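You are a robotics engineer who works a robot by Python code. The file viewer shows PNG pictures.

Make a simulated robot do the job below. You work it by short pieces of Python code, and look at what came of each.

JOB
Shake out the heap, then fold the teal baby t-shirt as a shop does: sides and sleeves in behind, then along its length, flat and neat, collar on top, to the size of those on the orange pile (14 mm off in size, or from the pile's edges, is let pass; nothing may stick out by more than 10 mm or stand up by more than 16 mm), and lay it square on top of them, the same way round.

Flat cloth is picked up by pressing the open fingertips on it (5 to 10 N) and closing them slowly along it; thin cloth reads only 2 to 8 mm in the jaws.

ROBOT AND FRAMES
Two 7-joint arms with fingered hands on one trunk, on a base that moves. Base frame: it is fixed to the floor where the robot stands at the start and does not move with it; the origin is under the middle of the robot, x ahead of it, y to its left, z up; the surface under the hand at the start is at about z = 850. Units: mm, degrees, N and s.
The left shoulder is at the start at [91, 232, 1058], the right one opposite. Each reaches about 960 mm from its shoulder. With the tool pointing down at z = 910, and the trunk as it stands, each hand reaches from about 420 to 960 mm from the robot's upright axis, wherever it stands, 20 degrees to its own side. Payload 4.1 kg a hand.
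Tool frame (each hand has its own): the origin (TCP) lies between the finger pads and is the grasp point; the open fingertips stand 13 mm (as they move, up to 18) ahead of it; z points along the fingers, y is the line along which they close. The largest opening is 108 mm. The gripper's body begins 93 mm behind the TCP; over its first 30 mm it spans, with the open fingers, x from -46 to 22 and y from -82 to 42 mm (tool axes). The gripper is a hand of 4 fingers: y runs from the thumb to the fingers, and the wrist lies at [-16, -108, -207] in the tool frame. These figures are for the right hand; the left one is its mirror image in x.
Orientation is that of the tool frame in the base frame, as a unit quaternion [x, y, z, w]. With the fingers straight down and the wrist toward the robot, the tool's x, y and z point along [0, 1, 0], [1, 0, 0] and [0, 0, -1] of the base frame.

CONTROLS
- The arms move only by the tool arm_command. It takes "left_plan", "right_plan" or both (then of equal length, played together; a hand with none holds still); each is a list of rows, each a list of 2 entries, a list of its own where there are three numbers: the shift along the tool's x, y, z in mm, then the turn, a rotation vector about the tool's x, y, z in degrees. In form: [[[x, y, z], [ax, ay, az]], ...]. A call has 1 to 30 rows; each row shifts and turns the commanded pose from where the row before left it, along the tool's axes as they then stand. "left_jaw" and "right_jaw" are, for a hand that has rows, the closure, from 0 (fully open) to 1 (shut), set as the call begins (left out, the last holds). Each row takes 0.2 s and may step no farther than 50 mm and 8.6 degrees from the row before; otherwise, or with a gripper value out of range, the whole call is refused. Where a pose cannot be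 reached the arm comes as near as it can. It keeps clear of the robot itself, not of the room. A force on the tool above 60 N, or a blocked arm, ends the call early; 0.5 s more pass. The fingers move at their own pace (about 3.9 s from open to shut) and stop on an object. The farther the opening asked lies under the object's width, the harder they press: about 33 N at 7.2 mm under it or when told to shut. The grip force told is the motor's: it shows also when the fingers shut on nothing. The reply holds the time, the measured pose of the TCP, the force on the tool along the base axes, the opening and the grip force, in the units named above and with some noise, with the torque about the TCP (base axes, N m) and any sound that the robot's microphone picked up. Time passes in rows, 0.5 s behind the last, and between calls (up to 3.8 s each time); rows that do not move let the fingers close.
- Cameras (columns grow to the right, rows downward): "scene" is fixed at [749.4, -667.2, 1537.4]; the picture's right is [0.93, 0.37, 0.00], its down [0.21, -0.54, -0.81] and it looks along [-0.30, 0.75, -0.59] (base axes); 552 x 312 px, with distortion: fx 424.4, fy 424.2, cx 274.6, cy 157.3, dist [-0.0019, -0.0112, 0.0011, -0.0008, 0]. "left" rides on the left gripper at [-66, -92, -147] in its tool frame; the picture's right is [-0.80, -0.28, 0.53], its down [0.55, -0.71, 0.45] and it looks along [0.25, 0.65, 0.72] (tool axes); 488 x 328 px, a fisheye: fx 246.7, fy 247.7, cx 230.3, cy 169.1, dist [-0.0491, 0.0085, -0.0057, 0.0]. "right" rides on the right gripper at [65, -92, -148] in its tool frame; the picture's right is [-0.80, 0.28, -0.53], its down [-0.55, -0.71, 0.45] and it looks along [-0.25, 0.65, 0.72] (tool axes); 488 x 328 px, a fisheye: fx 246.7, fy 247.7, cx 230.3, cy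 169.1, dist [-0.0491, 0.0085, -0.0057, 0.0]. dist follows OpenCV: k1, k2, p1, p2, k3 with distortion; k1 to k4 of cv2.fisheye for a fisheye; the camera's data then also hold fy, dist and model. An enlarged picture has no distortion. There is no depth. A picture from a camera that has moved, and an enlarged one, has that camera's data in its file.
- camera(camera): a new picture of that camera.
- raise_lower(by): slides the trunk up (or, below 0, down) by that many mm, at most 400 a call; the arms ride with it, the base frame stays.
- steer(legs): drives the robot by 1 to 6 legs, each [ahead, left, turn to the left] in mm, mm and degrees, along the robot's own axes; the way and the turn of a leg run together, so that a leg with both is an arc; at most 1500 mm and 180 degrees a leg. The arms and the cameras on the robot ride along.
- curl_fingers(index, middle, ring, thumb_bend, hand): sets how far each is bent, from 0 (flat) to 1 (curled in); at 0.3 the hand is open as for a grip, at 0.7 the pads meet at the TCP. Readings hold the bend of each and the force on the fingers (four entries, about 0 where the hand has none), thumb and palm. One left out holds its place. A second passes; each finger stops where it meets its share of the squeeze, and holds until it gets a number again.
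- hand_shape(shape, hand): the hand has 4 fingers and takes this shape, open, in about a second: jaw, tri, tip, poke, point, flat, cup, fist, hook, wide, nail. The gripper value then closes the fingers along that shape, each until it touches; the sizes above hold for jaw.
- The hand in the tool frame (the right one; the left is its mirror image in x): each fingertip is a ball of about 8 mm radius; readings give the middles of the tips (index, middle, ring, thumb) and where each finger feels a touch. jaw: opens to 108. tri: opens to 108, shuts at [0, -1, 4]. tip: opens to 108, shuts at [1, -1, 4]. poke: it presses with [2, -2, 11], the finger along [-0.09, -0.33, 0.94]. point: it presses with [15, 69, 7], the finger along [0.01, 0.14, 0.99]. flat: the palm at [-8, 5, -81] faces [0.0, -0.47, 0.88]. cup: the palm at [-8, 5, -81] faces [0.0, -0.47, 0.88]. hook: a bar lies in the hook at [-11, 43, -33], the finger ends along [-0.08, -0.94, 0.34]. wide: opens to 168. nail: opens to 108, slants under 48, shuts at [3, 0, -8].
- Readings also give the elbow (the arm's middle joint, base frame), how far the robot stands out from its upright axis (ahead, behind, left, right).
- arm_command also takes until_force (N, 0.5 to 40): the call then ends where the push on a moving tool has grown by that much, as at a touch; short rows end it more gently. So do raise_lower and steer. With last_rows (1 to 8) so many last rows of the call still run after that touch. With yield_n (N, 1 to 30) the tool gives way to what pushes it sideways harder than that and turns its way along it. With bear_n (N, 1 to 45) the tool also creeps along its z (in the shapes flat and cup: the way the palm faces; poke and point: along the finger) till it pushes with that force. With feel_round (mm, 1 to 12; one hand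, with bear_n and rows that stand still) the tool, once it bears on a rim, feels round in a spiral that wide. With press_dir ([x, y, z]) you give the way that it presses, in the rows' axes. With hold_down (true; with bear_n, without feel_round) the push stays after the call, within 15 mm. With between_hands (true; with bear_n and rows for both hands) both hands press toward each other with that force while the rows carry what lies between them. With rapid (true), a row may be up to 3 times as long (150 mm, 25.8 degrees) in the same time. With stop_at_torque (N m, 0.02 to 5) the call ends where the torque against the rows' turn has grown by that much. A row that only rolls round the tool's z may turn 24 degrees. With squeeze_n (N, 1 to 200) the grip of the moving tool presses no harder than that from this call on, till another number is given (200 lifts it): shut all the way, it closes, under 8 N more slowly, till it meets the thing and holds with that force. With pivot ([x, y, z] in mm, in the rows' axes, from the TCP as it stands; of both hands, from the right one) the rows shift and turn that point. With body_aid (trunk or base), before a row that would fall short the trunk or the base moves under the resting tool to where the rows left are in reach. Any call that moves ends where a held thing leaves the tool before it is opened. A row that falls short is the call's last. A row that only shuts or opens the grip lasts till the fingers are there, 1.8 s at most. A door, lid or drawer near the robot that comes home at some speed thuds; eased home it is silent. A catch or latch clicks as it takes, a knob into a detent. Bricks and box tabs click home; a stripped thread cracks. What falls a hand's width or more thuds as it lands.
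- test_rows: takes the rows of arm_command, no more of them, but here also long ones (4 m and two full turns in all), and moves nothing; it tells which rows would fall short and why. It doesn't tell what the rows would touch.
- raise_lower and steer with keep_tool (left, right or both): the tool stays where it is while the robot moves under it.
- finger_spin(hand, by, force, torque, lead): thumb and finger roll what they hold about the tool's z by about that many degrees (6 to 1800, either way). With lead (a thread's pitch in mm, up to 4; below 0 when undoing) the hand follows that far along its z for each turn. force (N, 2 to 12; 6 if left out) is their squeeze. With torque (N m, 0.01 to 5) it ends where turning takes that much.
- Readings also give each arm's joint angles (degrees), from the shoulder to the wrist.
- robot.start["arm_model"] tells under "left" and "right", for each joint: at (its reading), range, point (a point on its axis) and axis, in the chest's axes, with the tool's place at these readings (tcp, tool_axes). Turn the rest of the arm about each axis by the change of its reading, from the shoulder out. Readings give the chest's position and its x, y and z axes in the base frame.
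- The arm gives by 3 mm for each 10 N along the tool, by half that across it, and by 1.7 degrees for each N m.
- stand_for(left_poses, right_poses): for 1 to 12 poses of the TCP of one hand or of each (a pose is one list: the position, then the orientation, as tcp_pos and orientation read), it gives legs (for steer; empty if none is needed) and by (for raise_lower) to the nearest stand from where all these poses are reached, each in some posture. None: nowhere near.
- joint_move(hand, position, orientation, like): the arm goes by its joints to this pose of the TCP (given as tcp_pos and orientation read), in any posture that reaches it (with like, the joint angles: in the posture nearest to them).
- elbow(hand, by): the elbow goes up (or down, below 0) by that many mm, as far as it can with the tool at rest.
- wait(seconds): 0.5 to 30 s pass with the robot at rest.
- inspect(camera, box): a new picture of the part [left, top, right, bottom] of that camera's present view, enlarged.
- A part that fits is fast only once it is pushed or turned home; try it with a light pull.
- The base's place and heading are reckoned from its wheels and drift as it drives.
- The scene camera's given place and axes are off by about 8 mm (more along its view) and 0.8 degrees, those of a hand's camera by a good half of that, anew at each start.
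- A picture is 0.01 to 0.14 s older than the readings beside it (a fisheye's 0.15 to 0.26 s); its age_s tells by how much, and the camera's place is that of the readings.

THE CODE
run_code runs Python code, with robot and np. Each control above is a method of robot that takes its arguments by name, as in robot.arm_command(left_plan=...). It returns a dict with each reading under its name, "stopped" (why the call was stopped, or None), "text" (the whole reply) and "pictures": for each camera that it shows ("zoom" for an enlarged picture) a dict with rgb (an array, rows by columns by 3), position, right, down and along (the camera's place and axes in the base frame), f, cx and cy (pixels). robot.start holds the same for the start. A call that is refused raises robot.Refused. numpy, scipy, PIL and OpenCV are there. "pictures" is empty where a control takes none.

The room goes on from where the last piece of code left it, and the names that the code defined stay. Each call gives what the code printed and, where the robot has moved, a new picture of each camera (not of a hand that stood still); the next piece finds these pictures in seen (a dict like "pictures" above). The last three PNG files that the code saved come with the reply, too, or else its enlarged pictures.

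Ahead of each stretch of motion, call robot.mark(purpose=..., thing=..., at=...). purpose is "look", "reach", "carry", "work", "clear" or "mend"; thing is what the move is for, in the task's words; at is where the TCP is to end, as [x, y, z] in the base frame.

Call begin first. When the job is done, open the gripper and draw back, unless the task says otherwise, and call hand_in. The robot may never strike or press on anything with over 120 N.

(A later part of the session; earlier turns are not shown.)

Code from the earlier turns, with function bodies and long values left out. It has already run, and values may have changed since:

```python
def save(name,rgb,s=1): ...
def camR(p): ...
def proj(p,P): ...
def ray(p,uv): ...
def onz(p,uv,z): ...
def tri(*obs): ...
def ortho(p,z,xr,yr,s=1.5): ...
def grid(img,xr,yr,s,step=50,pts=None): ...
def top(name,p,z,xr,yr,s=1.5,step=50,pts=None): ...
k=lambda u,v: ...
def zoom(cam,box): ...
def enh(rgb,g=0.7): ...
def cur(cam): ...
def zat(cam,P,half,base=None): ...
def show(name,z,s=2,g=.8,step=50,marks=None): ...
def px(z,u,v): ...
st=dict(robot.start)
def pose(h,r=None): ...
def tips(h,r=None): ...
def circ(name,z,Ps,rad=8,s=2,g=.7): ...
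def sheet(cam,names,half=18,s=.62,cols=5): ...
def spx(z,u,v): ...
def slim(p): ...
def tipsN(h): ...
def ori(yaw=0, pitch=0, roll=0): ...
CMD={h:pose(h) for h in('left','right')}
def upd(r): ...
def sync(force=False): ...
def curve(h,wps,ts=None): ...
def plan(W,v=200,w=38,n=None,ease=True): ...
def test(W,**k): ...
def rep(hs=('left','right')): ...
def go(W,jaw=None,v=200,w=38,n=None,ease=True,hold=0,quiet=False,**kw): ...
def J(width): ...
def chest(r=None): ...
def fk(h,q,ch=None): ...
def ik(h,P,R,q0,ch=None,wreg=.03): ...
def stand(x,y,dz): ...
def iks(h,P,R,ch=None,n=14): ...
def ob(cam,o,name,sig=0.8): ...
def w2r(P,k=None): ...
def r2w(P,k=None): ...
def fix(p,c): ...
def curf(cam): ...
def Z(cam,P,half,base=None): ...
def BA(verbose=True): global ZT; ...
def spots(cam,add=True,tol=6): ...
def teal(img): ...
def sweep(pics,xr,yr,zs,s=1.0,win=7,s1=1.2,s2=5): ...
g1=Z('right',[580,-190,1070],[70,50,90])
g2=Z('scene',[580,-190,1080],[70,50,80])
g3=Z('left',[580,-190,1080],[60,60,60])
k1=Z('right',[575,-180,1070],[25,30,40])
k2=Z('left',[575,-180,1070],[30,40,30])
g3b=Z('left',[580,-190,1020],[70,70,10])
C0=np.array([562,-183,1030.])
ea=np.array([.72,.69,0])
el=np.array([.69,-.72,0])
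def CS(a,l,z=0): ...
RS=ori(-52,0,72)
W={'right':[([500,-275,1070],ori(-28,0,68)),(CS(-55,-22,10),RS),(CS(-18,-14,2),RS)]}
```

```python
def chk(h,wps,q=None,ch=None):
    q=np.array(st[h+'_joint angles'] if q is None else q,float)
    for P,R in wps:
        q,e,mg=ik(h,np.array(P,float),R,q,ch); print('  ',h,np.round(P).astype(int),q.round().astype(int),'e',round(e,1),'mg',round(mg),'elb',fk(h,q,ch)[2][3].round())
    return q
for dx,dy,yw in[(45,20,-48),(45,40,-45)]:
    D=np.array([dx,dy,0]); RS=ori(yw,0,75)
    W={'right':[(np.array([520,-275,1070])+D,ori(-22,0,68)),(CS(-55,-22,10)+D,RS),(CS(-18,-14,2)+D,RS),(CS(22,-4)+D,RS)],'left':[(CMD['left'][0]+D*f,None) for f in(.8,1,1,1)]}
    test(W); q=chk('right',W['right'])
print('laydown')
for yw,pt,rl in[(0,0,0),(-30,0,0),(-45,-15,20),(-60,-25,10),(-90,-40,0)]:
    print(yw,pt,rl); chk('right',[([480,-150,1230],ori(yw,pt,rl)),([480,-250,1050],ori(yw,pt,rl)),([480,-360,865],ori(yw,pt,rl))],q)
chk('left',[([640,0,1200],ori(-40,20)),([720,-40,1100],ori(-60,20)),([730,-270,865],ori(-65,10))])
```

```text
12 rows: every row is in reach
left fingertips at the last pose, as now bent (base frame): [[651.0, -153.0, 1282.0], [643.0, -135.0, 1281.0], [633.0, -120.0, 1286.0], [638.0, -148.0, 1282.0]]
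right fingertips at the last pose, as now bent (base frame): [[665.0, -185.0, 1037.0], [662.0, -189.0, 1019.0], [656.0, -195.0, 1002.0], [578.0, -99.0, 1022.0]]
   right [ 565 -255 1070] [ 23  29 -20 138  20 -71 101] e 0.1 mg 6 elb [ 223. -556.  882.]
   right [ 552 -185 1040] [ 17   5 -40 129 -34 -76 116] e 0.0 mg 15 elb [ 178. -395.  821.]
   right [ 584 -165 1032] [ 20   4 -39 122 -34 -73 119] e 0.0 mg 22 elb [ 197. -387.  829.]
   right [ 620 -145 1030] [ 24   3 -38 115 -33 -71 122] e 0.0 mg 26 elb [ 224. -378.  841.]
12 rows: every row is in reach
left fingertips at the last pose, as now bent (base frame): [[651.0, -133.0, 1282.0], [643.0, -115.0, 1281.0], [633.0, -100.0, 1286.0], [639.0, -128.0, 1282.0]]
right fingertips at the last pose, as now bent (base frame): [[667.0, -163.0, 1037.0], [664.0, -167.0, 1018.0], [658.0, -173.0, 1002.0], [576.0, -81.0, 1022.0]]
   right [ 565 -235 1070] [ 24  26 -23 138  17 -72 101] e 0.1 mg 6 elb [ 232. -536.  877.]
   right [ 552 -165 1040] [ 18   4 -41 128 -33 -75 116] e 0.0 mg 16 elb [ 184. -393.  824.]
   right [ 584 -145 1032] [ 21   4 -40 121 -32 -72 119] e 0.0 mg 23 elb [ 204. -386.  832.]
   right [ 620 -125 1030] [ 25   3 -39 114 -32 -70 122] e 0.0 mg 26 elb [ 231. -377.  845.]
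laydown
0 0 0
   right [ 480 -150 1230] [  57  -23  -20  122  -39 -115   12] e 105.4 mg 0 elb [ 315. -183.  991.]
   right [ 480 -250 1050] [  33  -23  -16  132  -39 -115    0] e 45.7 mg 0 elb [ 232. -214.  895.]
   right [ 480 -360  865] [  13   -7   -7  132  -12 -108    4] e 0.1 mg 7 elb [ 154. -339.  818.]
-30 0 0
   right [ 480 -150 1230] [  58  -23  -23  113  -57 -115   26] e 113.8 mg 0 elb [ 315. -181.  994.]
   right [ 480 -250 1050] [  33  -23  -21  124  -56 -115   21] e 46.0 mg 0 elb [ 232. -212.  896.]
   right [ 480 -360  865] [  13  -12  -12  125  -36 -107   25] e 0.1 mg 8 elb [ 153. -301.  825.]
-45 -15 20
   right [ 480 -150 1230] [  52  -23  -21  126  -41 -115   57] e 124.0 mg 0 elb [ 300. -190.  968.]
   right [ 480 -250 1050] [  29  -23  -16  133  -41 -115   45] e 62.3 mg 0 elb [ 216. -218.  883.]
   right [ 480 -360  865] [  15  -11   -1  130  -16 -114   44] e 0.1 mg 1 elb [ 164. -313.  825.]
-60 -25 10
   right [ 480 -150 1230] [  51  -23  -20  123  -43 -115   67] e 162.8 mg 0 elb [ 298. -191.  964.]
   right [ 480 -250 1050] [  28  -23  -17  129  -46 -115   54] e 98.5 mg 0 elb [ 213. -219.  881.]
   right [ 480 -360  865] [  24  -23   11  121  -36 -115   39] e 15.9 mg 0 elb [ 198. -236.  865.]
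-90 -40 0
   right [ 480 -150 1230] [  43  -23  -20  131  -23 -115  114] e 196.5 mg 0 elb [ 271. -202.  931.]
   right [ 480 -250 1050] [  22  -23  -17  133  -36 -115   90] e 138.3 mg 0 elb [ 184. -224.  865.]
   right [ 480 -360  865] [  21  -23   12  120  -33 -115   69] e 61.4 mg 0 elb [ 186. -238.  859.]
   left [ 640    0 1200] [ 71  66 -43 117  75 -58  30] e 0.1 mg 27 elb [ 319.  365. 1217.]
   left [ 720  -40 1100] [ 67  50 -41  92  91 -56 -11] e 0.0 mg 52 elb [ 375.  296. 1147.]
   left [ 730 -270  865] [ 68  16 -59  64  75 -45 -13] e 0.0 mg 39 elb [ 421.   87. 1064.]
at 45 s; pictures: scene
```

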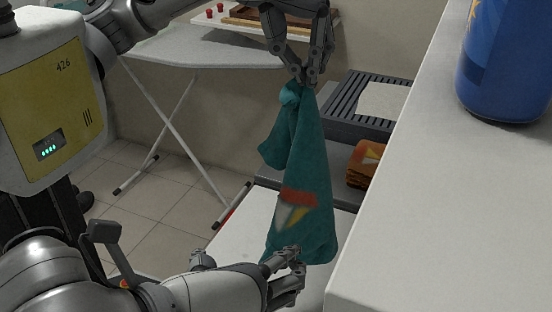

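```python
D=np.array([45,20,0.]); RS=ori(-48,0,75)
robot.mark(purpose='reach',thing='teal t-shirt, sleeve cuff',at=(CS(22,-4)+D).tolist())
W={'right':[(np.array([520,-275,1070])+D,ori(-22,0,68)),(CS(-60,-22,8)+D,RS),(CS(-40,-18,3)+D,RS)],'left':[(CMD['left'][0]+D*f,None) for f in(.9,1,1)]}
r=go(W,jaw={'right':J(30)},v=120,w=25,hold=2)
print(tips('right').round())
k1=Z('right',C0+D,[40,40,50]); show('a.png',k1,2,.55)
k2=Z('left',C0+D,[50,50,30]); show('b.png',k2,2,.55)
```

```text
t 49.5 err {'right': 1.5, 'left': 0.8}
right [ 564.9 -177.3 1031.8] F [-3.5, -5.6, -2.2] w 29.1 g 0.2 ff [0.0, 0.1, 0.0, 0.1, 0.1, 0.1] elb [225.0, -460.0, 849.0] q [24, 16, -47, 128, -32, -80, 131]
left [ 642.8 -145.5 1285.8] F [-0.7, 1.0, -2.3] w 0.0 g 33.1 ff [0.0, 0.0, 0.0, 0.0, 0.0, 0.0] elb [381.0, 134.0, 1412.0] q [117, 39, -80, 98, 73, -100, 101]
["left joints allow a turn about the tool's z of: [160.0, -70.0]", "right joints allow a turn about the tool's z of: [50.0, -290.0]"]
[[ 584. -189. 1038.]
 [ 581. -193. 1021.]
 [ 576. -199. 1006.]
 [ 550. -158. 1030.]]
at 50 s; pictures: scene, right, left, a.png, b.png
```

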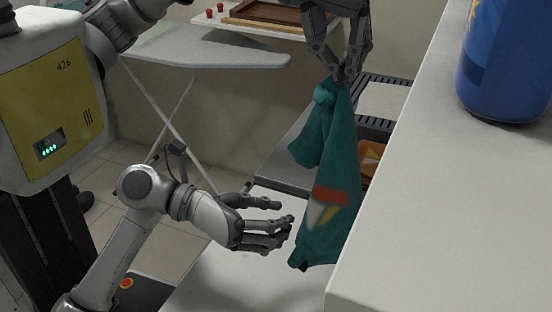

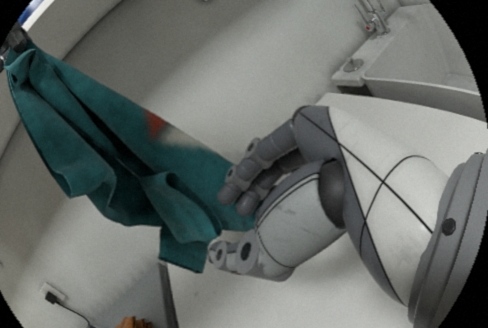

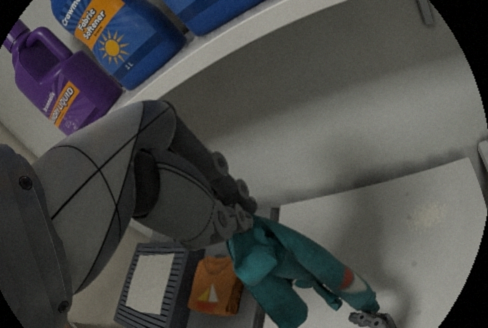

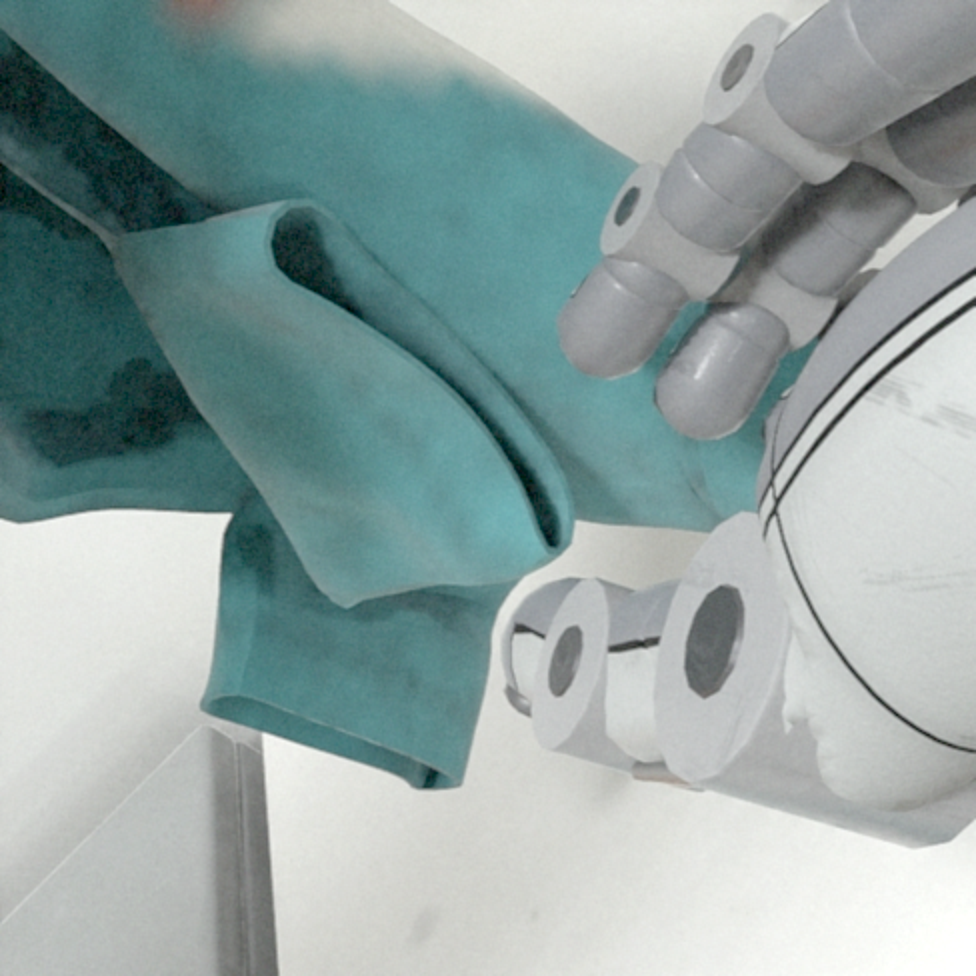

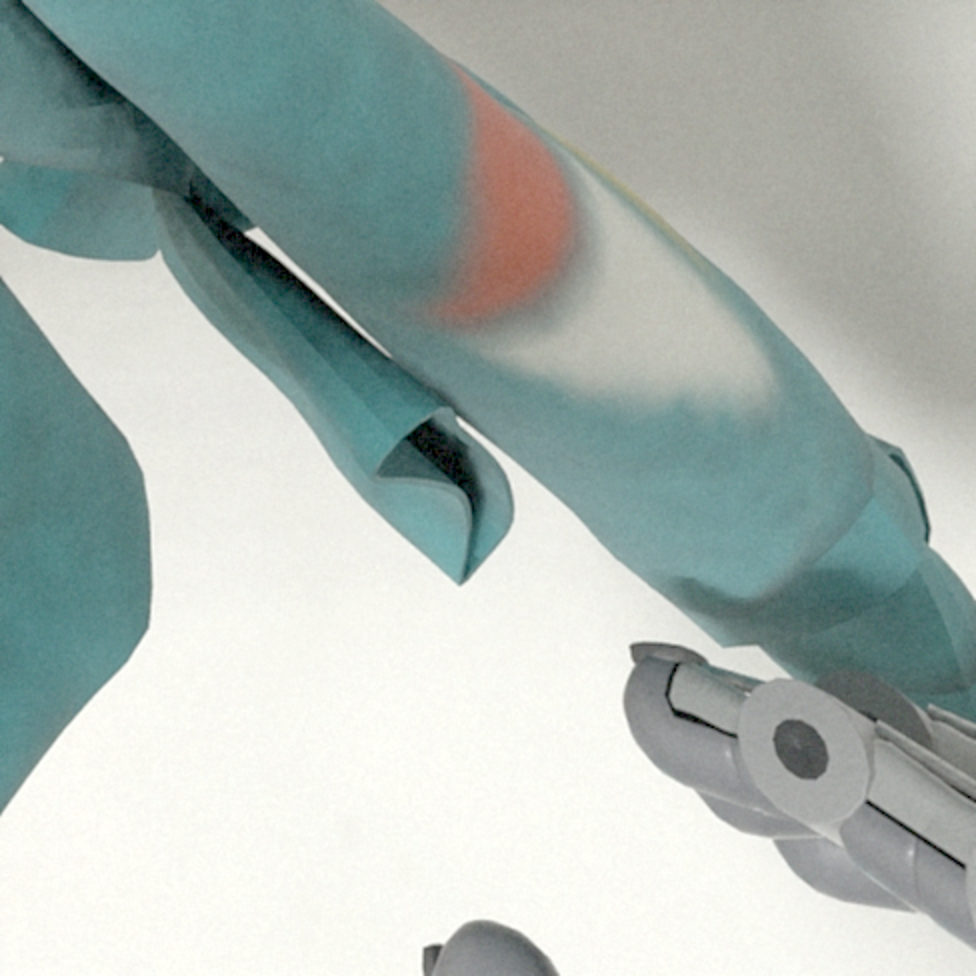

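```python
for n,o in dict(low=(px(k1,553,552),px(k2,462,583)),under=(px(k1,272,258),px(k2,372,475)),under2=(px(k1,310,202),px(k2,445,410)),pit=(px(k1,115,240),px(k2,185,193)),sh=(px(k1,347,605),px(k2,160,250)),bend=(px(k1,490,430),px(k2,468,495))).items():
    P,e=tri(*o); d=P-C0-D; print(n,P,e,'along',round(d@ea),'lat',round(d@el))
print([(round((t-C0-D)@ea),round((t-C0-D)@el)) for t in tips('right')])
r=go({'right':[(CS(-20,-9,0)+D,RS),(CS(-6,-6,-2)+D,RS),(CS(22,-4,-3)+D,RS)]},v=50,hold=1)
print([(round((t-C0-D)@ea),round((t-C0-D)@el)) for t in tips('right')])
k1=Z('right',C0+D,[40,40,50]); show('a.png',k1,1.7,.55)
k2=Z('left',C0+D,[50,50,30]); show('b.png',k2,1.7,.55)
```

```text
low [ 600.9 -155.9 1007.4] [0.7, 0.7] along 1 lat -9
under [ 604.4 -162.8 1076.8] [0.2, 0.2] along -2 lat -2
under2 [ 612.9 -172.7 1076. ] [1.2, 1.2] along -2 lat 11
pit [ 638.2 -143.5 1088.2] [0.9, 0.9] along 36 lat 7
sh [ 651.3 -110.4 1001.4] [0.1, 0.1] along 68 lat -7
bend [ 610.2 -163.4 1027.1] [0.8, 0.8] along 2 lat 2
[(-35, 3), (-40, 3), (-47, 5), (-37, -43)]
t 56.2 err {'right': 1.7}
right [ 618.8 -144.  1026.3] F [-3.3, -5.1, -1.5] w 29.1 g 0.0 ff [0.0, 0.0, 0.0, 0.1, 0.0, 0.0] elb [256.0, -432.0, 863.0] q [29, 12, -46, 116, -31, -75, 133]
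["right joints allow a turn about the tool's z of: [50.0, -280.0]"]
[(27, 17), (22, 17), (14, 18), (25, -30)]
at 57 s; pictures: scene, right, a.png, b.png
```

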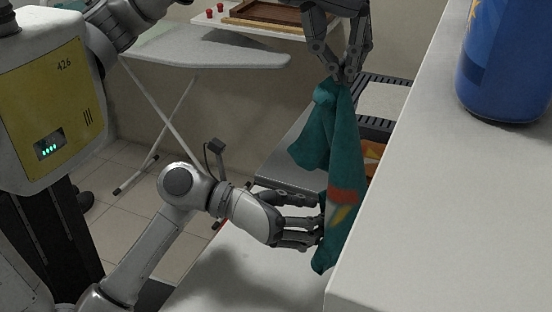

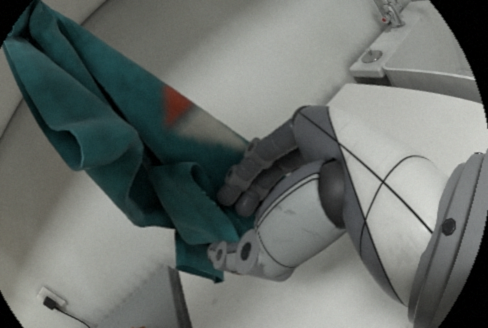

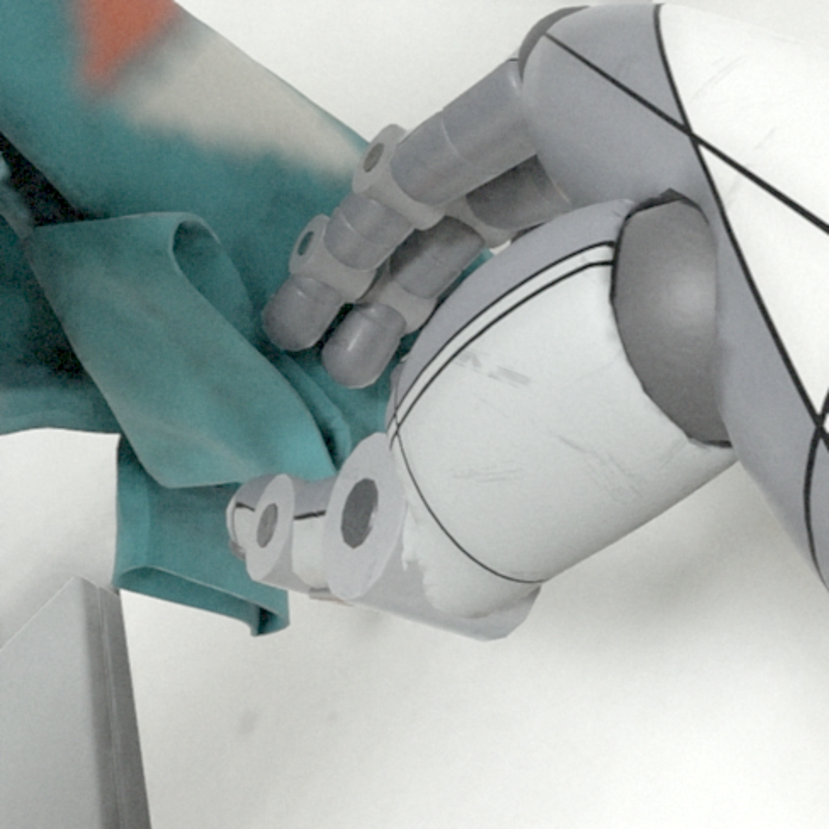

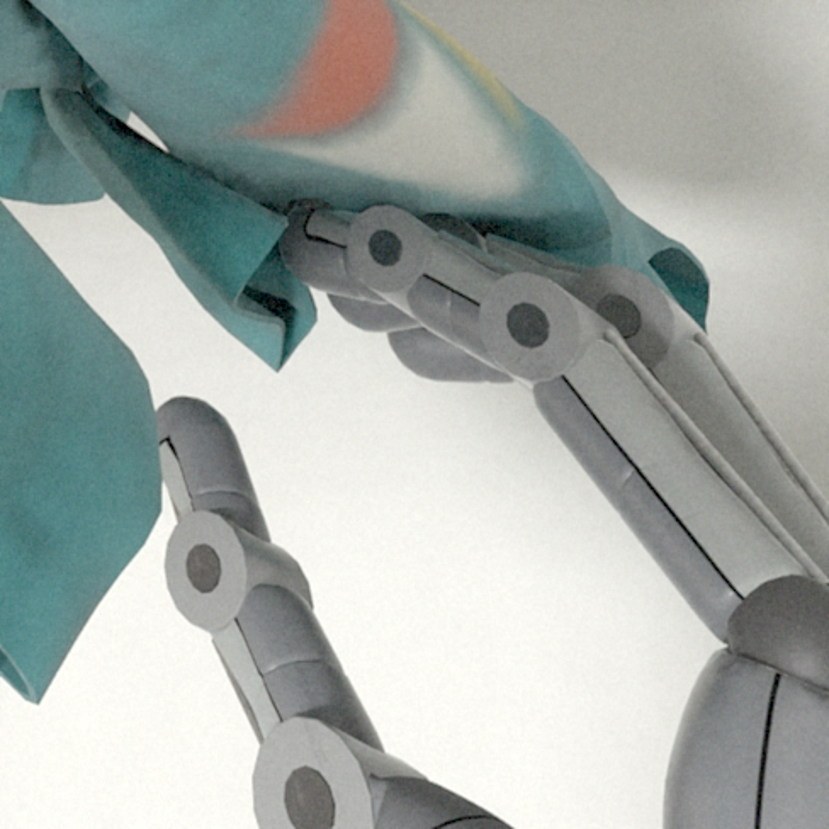

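```python
for n,o in dict(low=(px(k1,340,480),px(k2,279,370)),under=(px(k1,175,258),px(k2,235,305)),under2=(px(k1,200,215),px(k2,287,215)),pit=(px(k1,27,232),px(k2,80,92)),sh=(px(k1,165,487),px(k2,103,197)),bend=(px(k1,300,400),px(k2,283,322))).items():
    P,e=tri(*o); d=P-C0-D; print(n,P,e,'along',round(d@ea),'lat',round(d@el))
print(tips('right').round())
for yw in(-62,-72):
    test({'right':[(CS(24,-4,-3)+D,ori(yw,0,75)),(CS(48,-4,-3)+D,ori(yw,0,75))]},v=60,w=25); chk('right',[(CS(48,-4,-3)+D,ori(yw,0,75))])
```

```text
low [ 621.5 -137.1 1003.5] [0.5, 0.5] along 28 lat -9
under [ 619.5 -150.  1071.9] [0.2, 0.2] along 18 lat -1
under2 [ 634.8 -159.7 1068.9] [0.7, 0.7] along 22 lat 17
pit [ 650.7 -130.7 1089.5] [0.8, 0.8] along 54 lat 7
sh [ 649.9 -105.7 1019.2] [3.4, 3.4] along 70 lat -12
bend [ 626.4 -144.5 1023.5] [0.5, 0.5] along 27 lat 0
[[ 638. -156. 1033.]
 [ 635. -160. 1016.]
 [ 630. -166. 1000.]
 [ 604. -125. 1024.]]
6 rows: every row is in reach
right fingertips at the last pose, as now bent (base frame): [[653.0, -143.0, 1033.0], [649.0, -145.0, 1015.0], [643.0, -151.0, 1000.0], [628.0, -104.0, 1024.0]]
   right [ 639 -127 1027] [ 31   0 -43 103 -46 -82 136] e 0.0 mg 23 elb [ 257. -345.  863.]
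8 rows: every row is in reach
right fingertips at the last pose, as now bent (base frame): [[650.0, -145.0, 1033.0], [646.0, -147.0, 1016.0], [638.0, -151.0, 1000.0], [632.0, -103.0, 1024.0]]
   right [ 639 -127 1027] [ 33  -5 -43  97 -53 -89 140] e 0.0 mg 18 elb [ 261. -314.  872.]
at 61 s; pictures: scene
```

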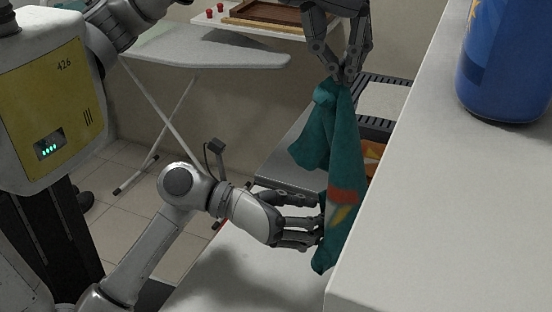

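```python
tt=np.array(st['right_fingertips'][0]); tip0=tips('right')[0]
RS2=ori(-68,0,75); p1=tip0+[0,0,4]-RS2.apply(tt)
r=go({'right':[(p1,RS2),(p1+20*ea+1*el,RS2)]},v=45,w=25,hold=1)
print([(round((t-C0-D)@ea),round((t-C0-D)@el)) for t in tips('right')])
k1=Z('right',C0+D+25*ea,[40,40,50]); show('a.png',k1,1.7,.55)
k2=Z('left',C0+D+25*ea,[50,50,30]); show('b.png',k2,1.7,.55)
```

```text
t 66.8 err {'right': 2.4}
right [ 637.9 -123.3 1029.4] F [-3.6, -2.9, -1.1] w 29.1 g 0.0 ff [0.1, 0.0, 0.1, 0.0, 0.1, 0.1] elb [285.0, -352.0, 883.0] q [36, 2, -49, 101, -45, -92, 143]
["right joints allow a turn about the tool's z of: [30.0, -250.0]"]
[(47, 15), (43, 14), (35, 12), (61, -29)]
at 67 s; pictures: scene, right, a.png, b.png
```

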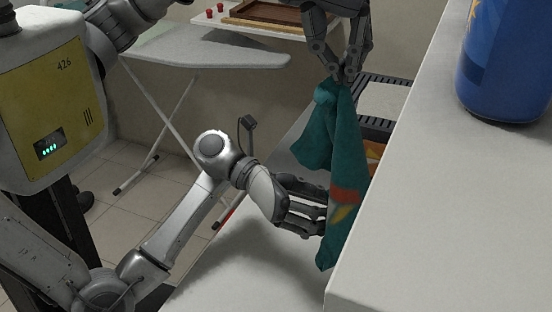

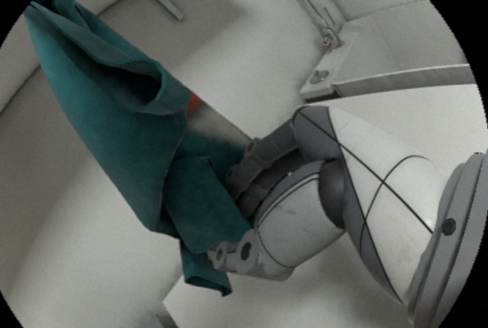

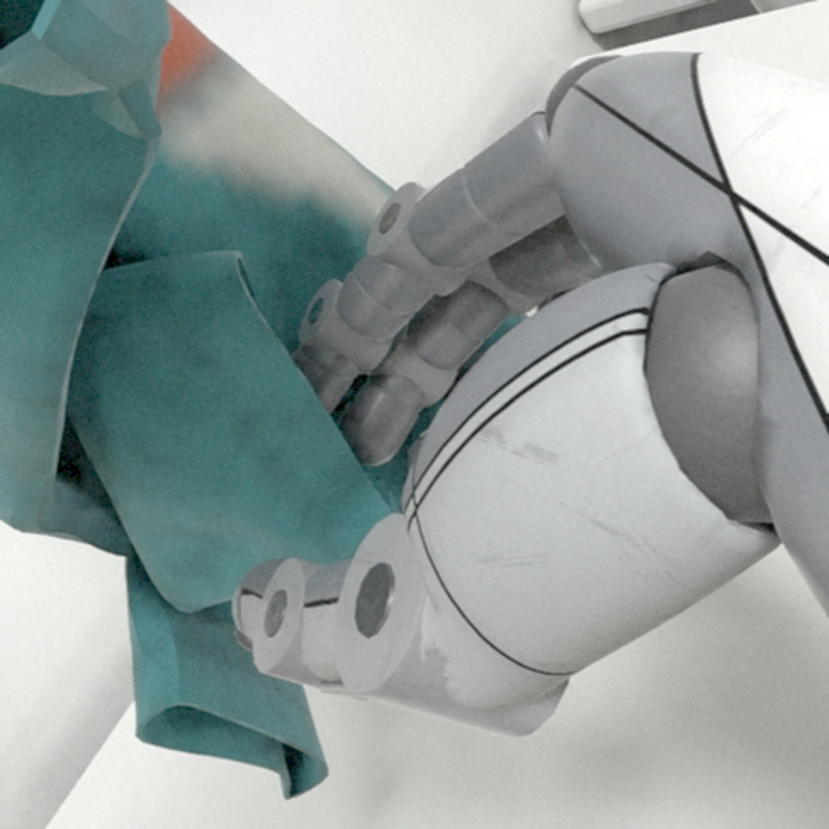

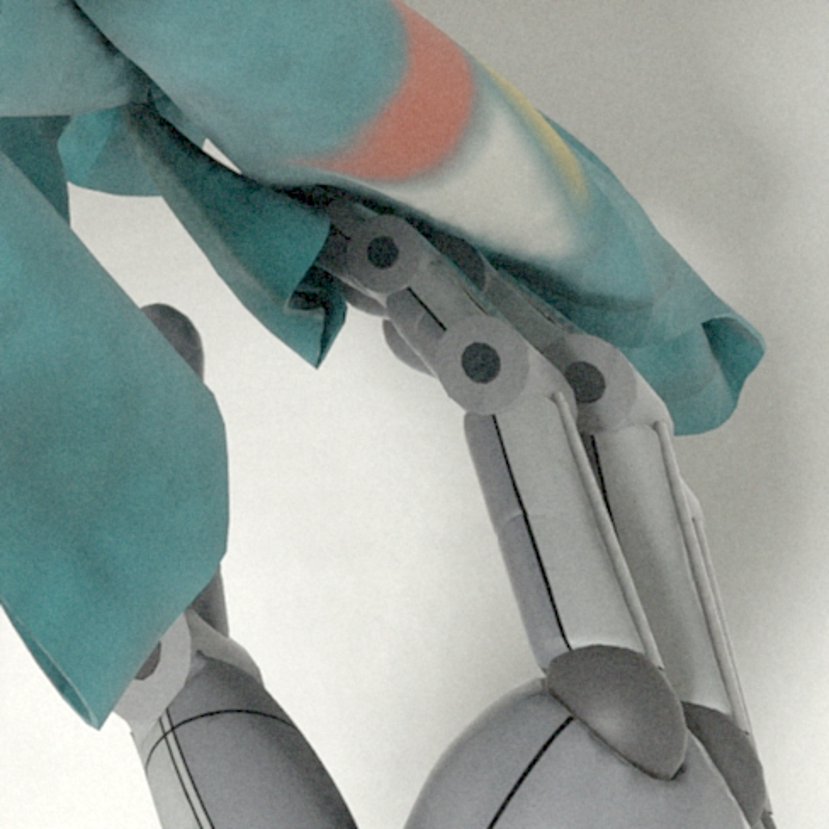

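```python
r=go({'right':[(CMD['right'][0]+3*ea+3*el,None)]},n=3,hold=6,jaw={'right':1.0})
k1=Z('right',C0+D+35*ea,[40,40,50]); show('a.png',k1,1.7,.55)
k2=Z('left',C0+D+35*ea,[50,50,30]); show('b.png',k2,1.7,.55)
```

```text
t 73.5 err {'right': 2.4}
right [ 642.2 -123.4 1029.3] F [-3.0, -3.3, -0.8] w 0.0 g 32.5 ff [0.0, 0.0, 0.1, 0.0, 0.0, 0.0] elb [287.0, -352.0, 884.0] q [37, 2, -49, 101, -45, -92, 143]
["right joints allow a turn about the tool's z of: [30.0, -250.0]"]
at 74 s; pictures: scene, right, a.png, b.png
```

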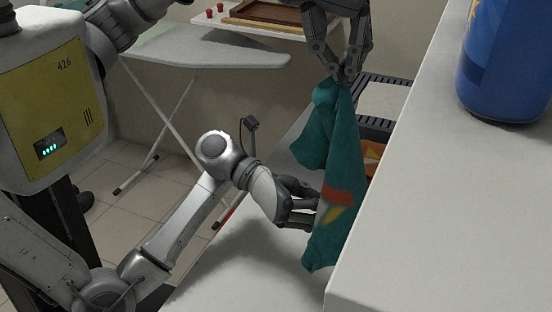

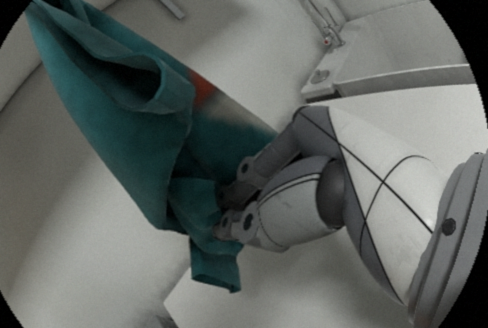

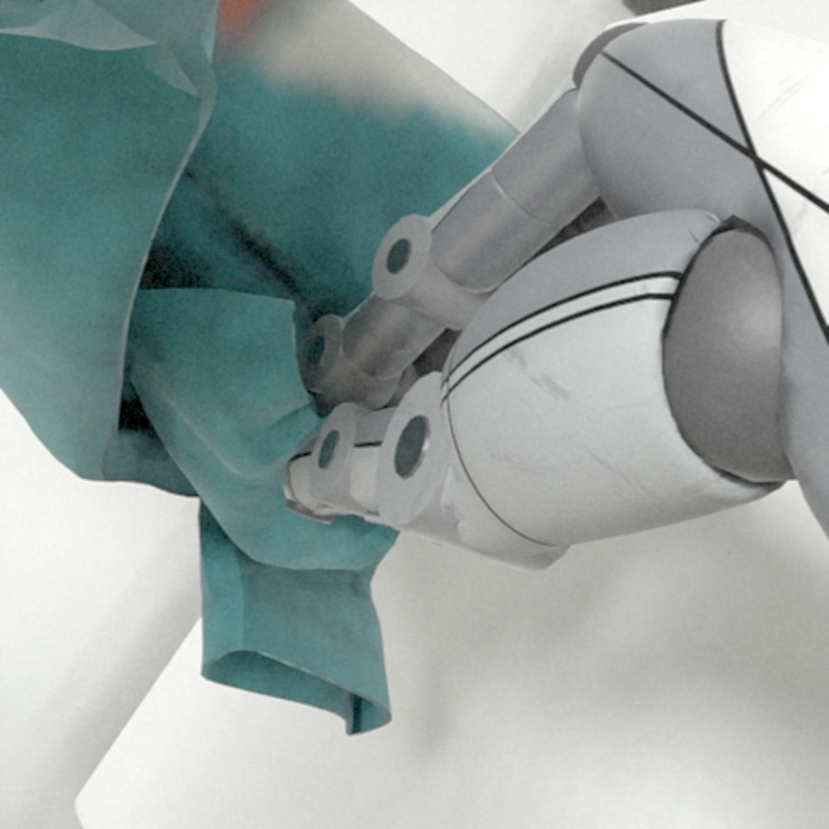

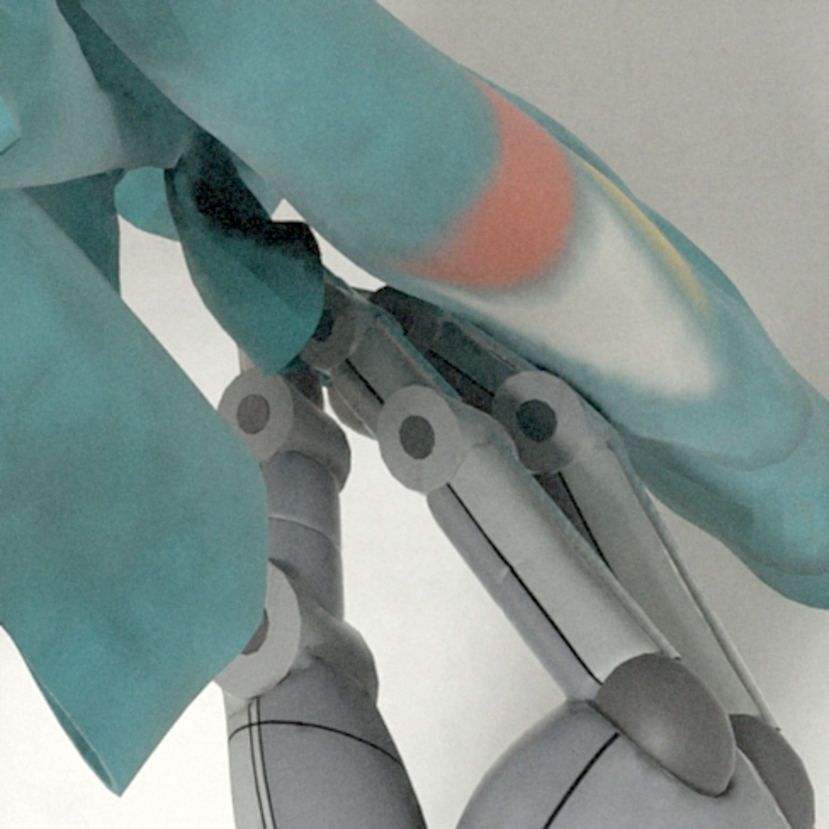

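```python
WS={'left':[([655,-120,1255],ori(0,14)),([680,-80,1220],ori(-28,18)),([690,-60,1195],ori(-48,20))],
    'right':[([590,-170,1065],ori(-50,0,72)),([555,-215,1160],ori(-30,0,68)),([540,-228,1245],ori(-20,0,65))]}
test(WS,v=140,w=28); qL=chk('left',WS['left']); qR=chk('right',WS['right'])
WD={'left':[([735,-20,1120],ori(-70,20)),([735,-110,1000],ori(-70,15)),([735,-200,900],ori(-70,10)),([735,-260,872],ori(-70,5))],
    'right':[([505,-60,1180],ori(-25,0,65)),([500,-150,1050],ori(-30,0,62)),([500,-260,935],ori(-40,0,55)),([500,-340,890],ori(-45,0,50))]}
chk('left',WD['left'],qL); chk('right',WD['right'],qR)
test({h:WS[h]+WD[h] for h in WS},v=140,w=28)
```

```text
14 rows: every row is in reach
left fingertips at the last pose, as now bent (base frame): [[686.0, -70.0, 1192.0], [701.0, -56.0, 1190.0], [710.0, -41.0, 1195.0], [686.0, -57.0, 1190.0]]
right fingertips at the last pose, as now bent (base frame): [[546.0, -221.0, 1251.0], [543.0, -228.0, 1233.0], [535.0, -238.0, 1220.0], [536.0, -222.0, 1243.0]]
   left [ 655 -120 1255] [112  50 -82 108  66 -79  87] e 0.0 mg 36 elb [ 373.  213. 1389.]
   left [ 680  -80 1220] [100  61 -79 110  66 -51  58] e 0.0 mg 34 elb [ 353.  296. 1335.]
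   left [ 690  -60 1195] [ 92  63 -70 104  88 -40  21] e 0.0 mg 40 elb [ 348.  321. 1297.]
   right [ 590 -170 1065] [ 29   8 -41 125 -30 -86 121] e 0.0 mg 19 elb [ 254. -403.  859.]
   right [ 555 -215 1160] [ 38  17 -22 142   9 -96 106] e 0.1 mg 2 elb [ 314. -461.  912.]
   right [ 540 -228 1245] [ 51  36 -16 143  40 -95 116] e 0.1 mg 1 elb [ 364. -558. 1030.]
   left [ 735  -20 1120] [ 76  51 -47  78 113 -60 -33] e 0.1 mg 51 elb [ 387.  287. 1199.]
   left [ 735 -110 1000] [ 72  40 -56  79 100 -51 -27] e 0.0 mg 63 elb [ 411.  234. 1146.]
   left [ 735 -200  900] [ 72  26 -63  69  91 -47 -24] e 0.0 mg 49 elb [ 429.  148. 1107.]
   left [ 735 -260  872] [ 76  15 -66  56  89 -48 -23] e 0.0 mg 38 elb [ 434.   70. 1107.]
   right [ 505  -60 1180] [  56   13  -46  137    4 -106  126] e 0.1 mg 7 elb [ 388. -397.  992.]
   right [ 500 -150 1050] [ 27  13 -44 141 -12 -93 108] e 0.1 mg 3 elb [ 243. -439.  855.]
   right [ 500 -260  935] [  6  19 -37 139 -18 -80 103] e 0.1 mg 5 elb [ 112. -495.  820.]
   right [ 500 -340  890] [ -1  24 -29 137 -14 -76 101] e 0.1 mg 7 elb [  64. -530.  826.]
35 rows: every row is in reach
left fingertips at the last pose, as now bent (base frame): [[727.0, -267.0, 867.0], [745.0, -259.0, 866.0], [760.0, -250.0, 872.0], [732.0, -255.0, 869.0]]
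right fingertips at the last pose, as now bent (base frame): [[510.0, -336.0, 893.0], [502.0, -344.0, 878.0], [488.0, -352.0, 868.0], [499.0, -334.0, 887.0]]
at 78 s; pictures: scene
```

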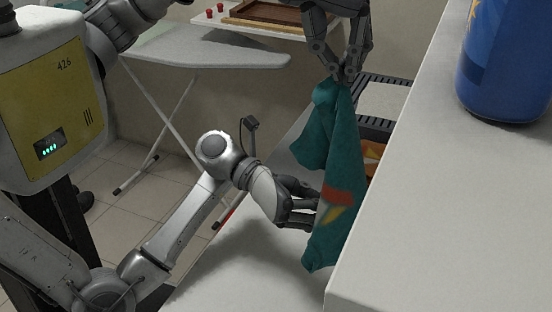

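```python
WS['right'][1]=([570,-222,1160],ori(-25,0,68)); WS['right'][2]=([555,-238,1245],ori(-15,0,65))
robot.mark(purpose='work',thing='teal t-shirt: spread it between the hands',at=[555,-238,1245])
r=go(WS,v=140,w=28,hold=2)
k1=Z('right',[620,-150,1080],[110,110,190]); show('a.png',k1,1.8,.6)
k2=Z('left',[620,-150,1080],[110,110,170]); show('b.png',k2,1.8,.6)
k3=Z('scene',[620,-150,1080],[110,110,190]); show('c.png',k3,2,.7)
```

```text
t 82.9 err {'left': 1.2, 'right': 1.7}
left [ 689.4  -59.  1194.6] F [-0.5, 0.9, 0.3] w 0.0 g 32.9 ff [0.1, 0.0, 0.0, 0.1, 0.0, 0.1] elb [342.0, 323.0, 1304.0] q [93, 64, -72, 105, 88, -39, 21]
right [ 554.3 -237.1 1243.7] F [-1.6, -5.3, -0.3] w 0.0 g 32.2 ff [0.0, 0.0, 0.0, 0.1, 0.0, 0.0] elb [347.0, -590.0, 1038.0] q [50, 41, -14, 139, 47, -85, 111]
["left joints allow a turn about the tool's z of: [110.0, -190.0]", "right joints allow a turn about the tool's z of: [60.0, -70.0]"]
at 84 s; pictures: scene, right, left, a.png, b.png, c.png
```

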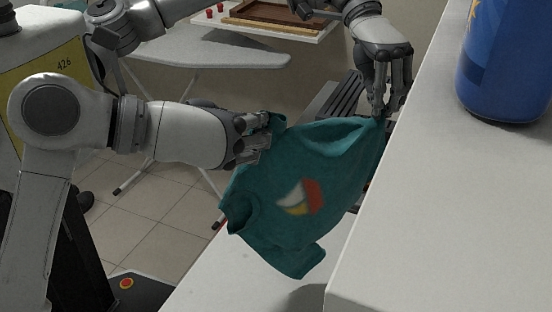

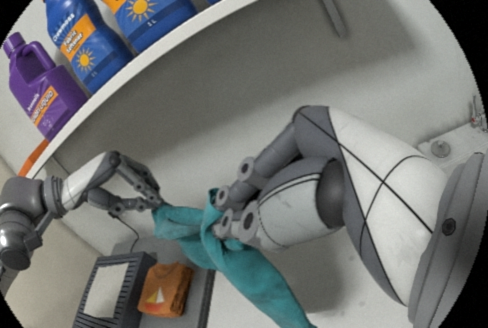

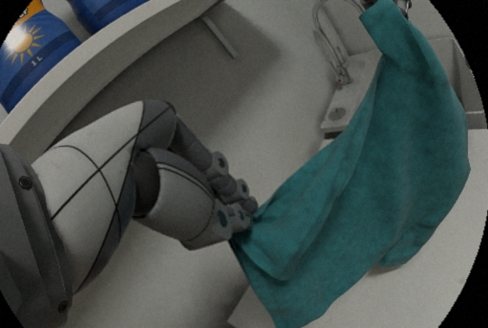

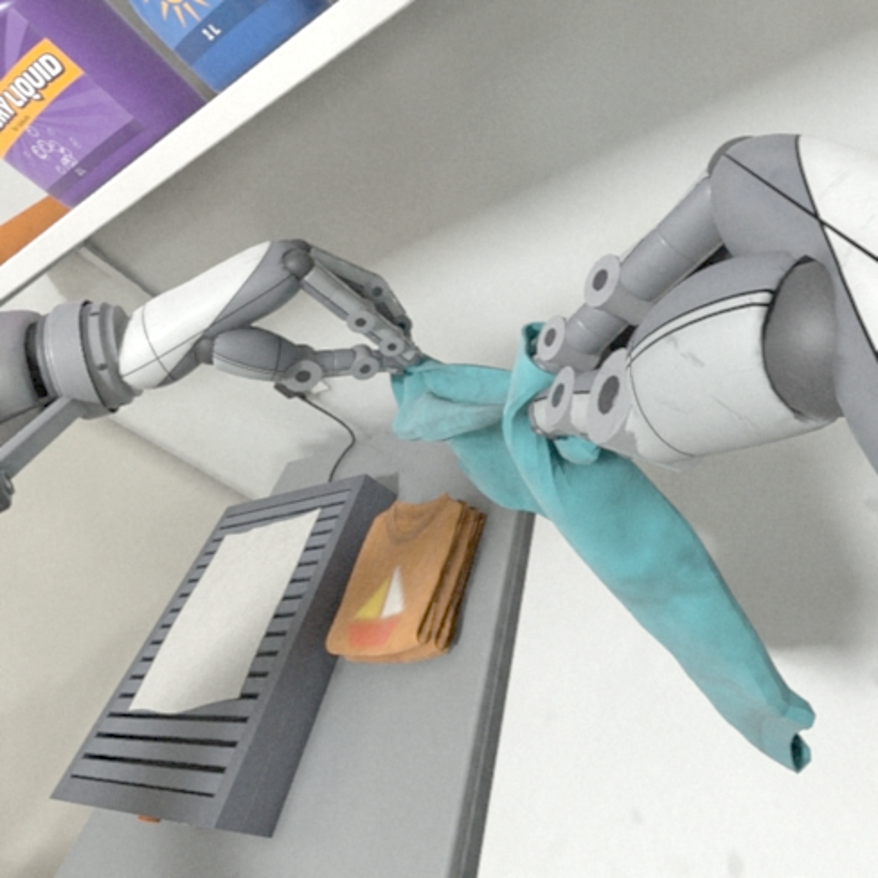

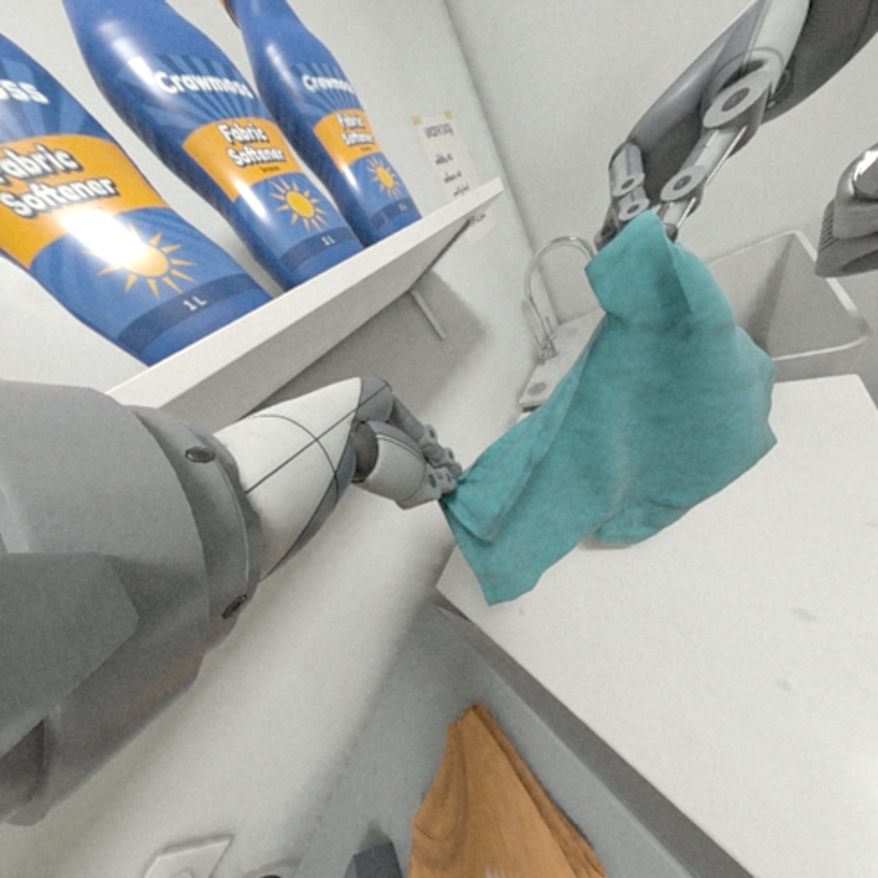

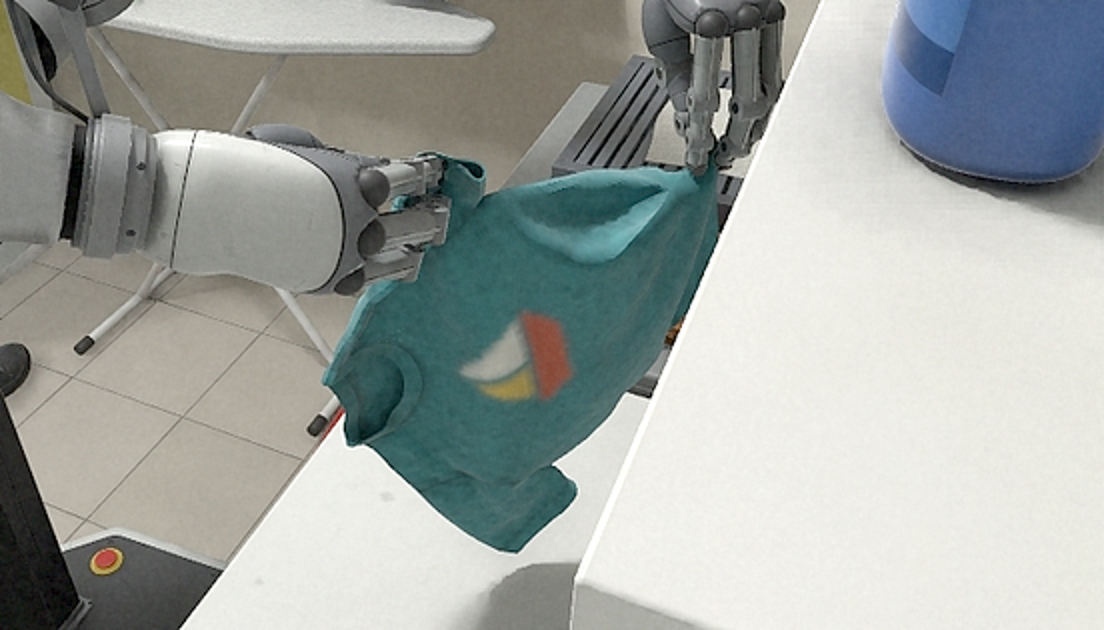

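```python
k2=Z('left',[600,-160,1100],[70,80,130]); show('b.png',k2,2.2,.6)
k3=Z('scene',[610,-160,1080],[85,90,160]); show('c.png',k3,2.4,.6)
k1=Z('right',[600,-160,1150],[70,80,90]); show('a.png',k1,2,.6)
```

```text
at 85 s; pictures: b.png, c.png, a.png
```

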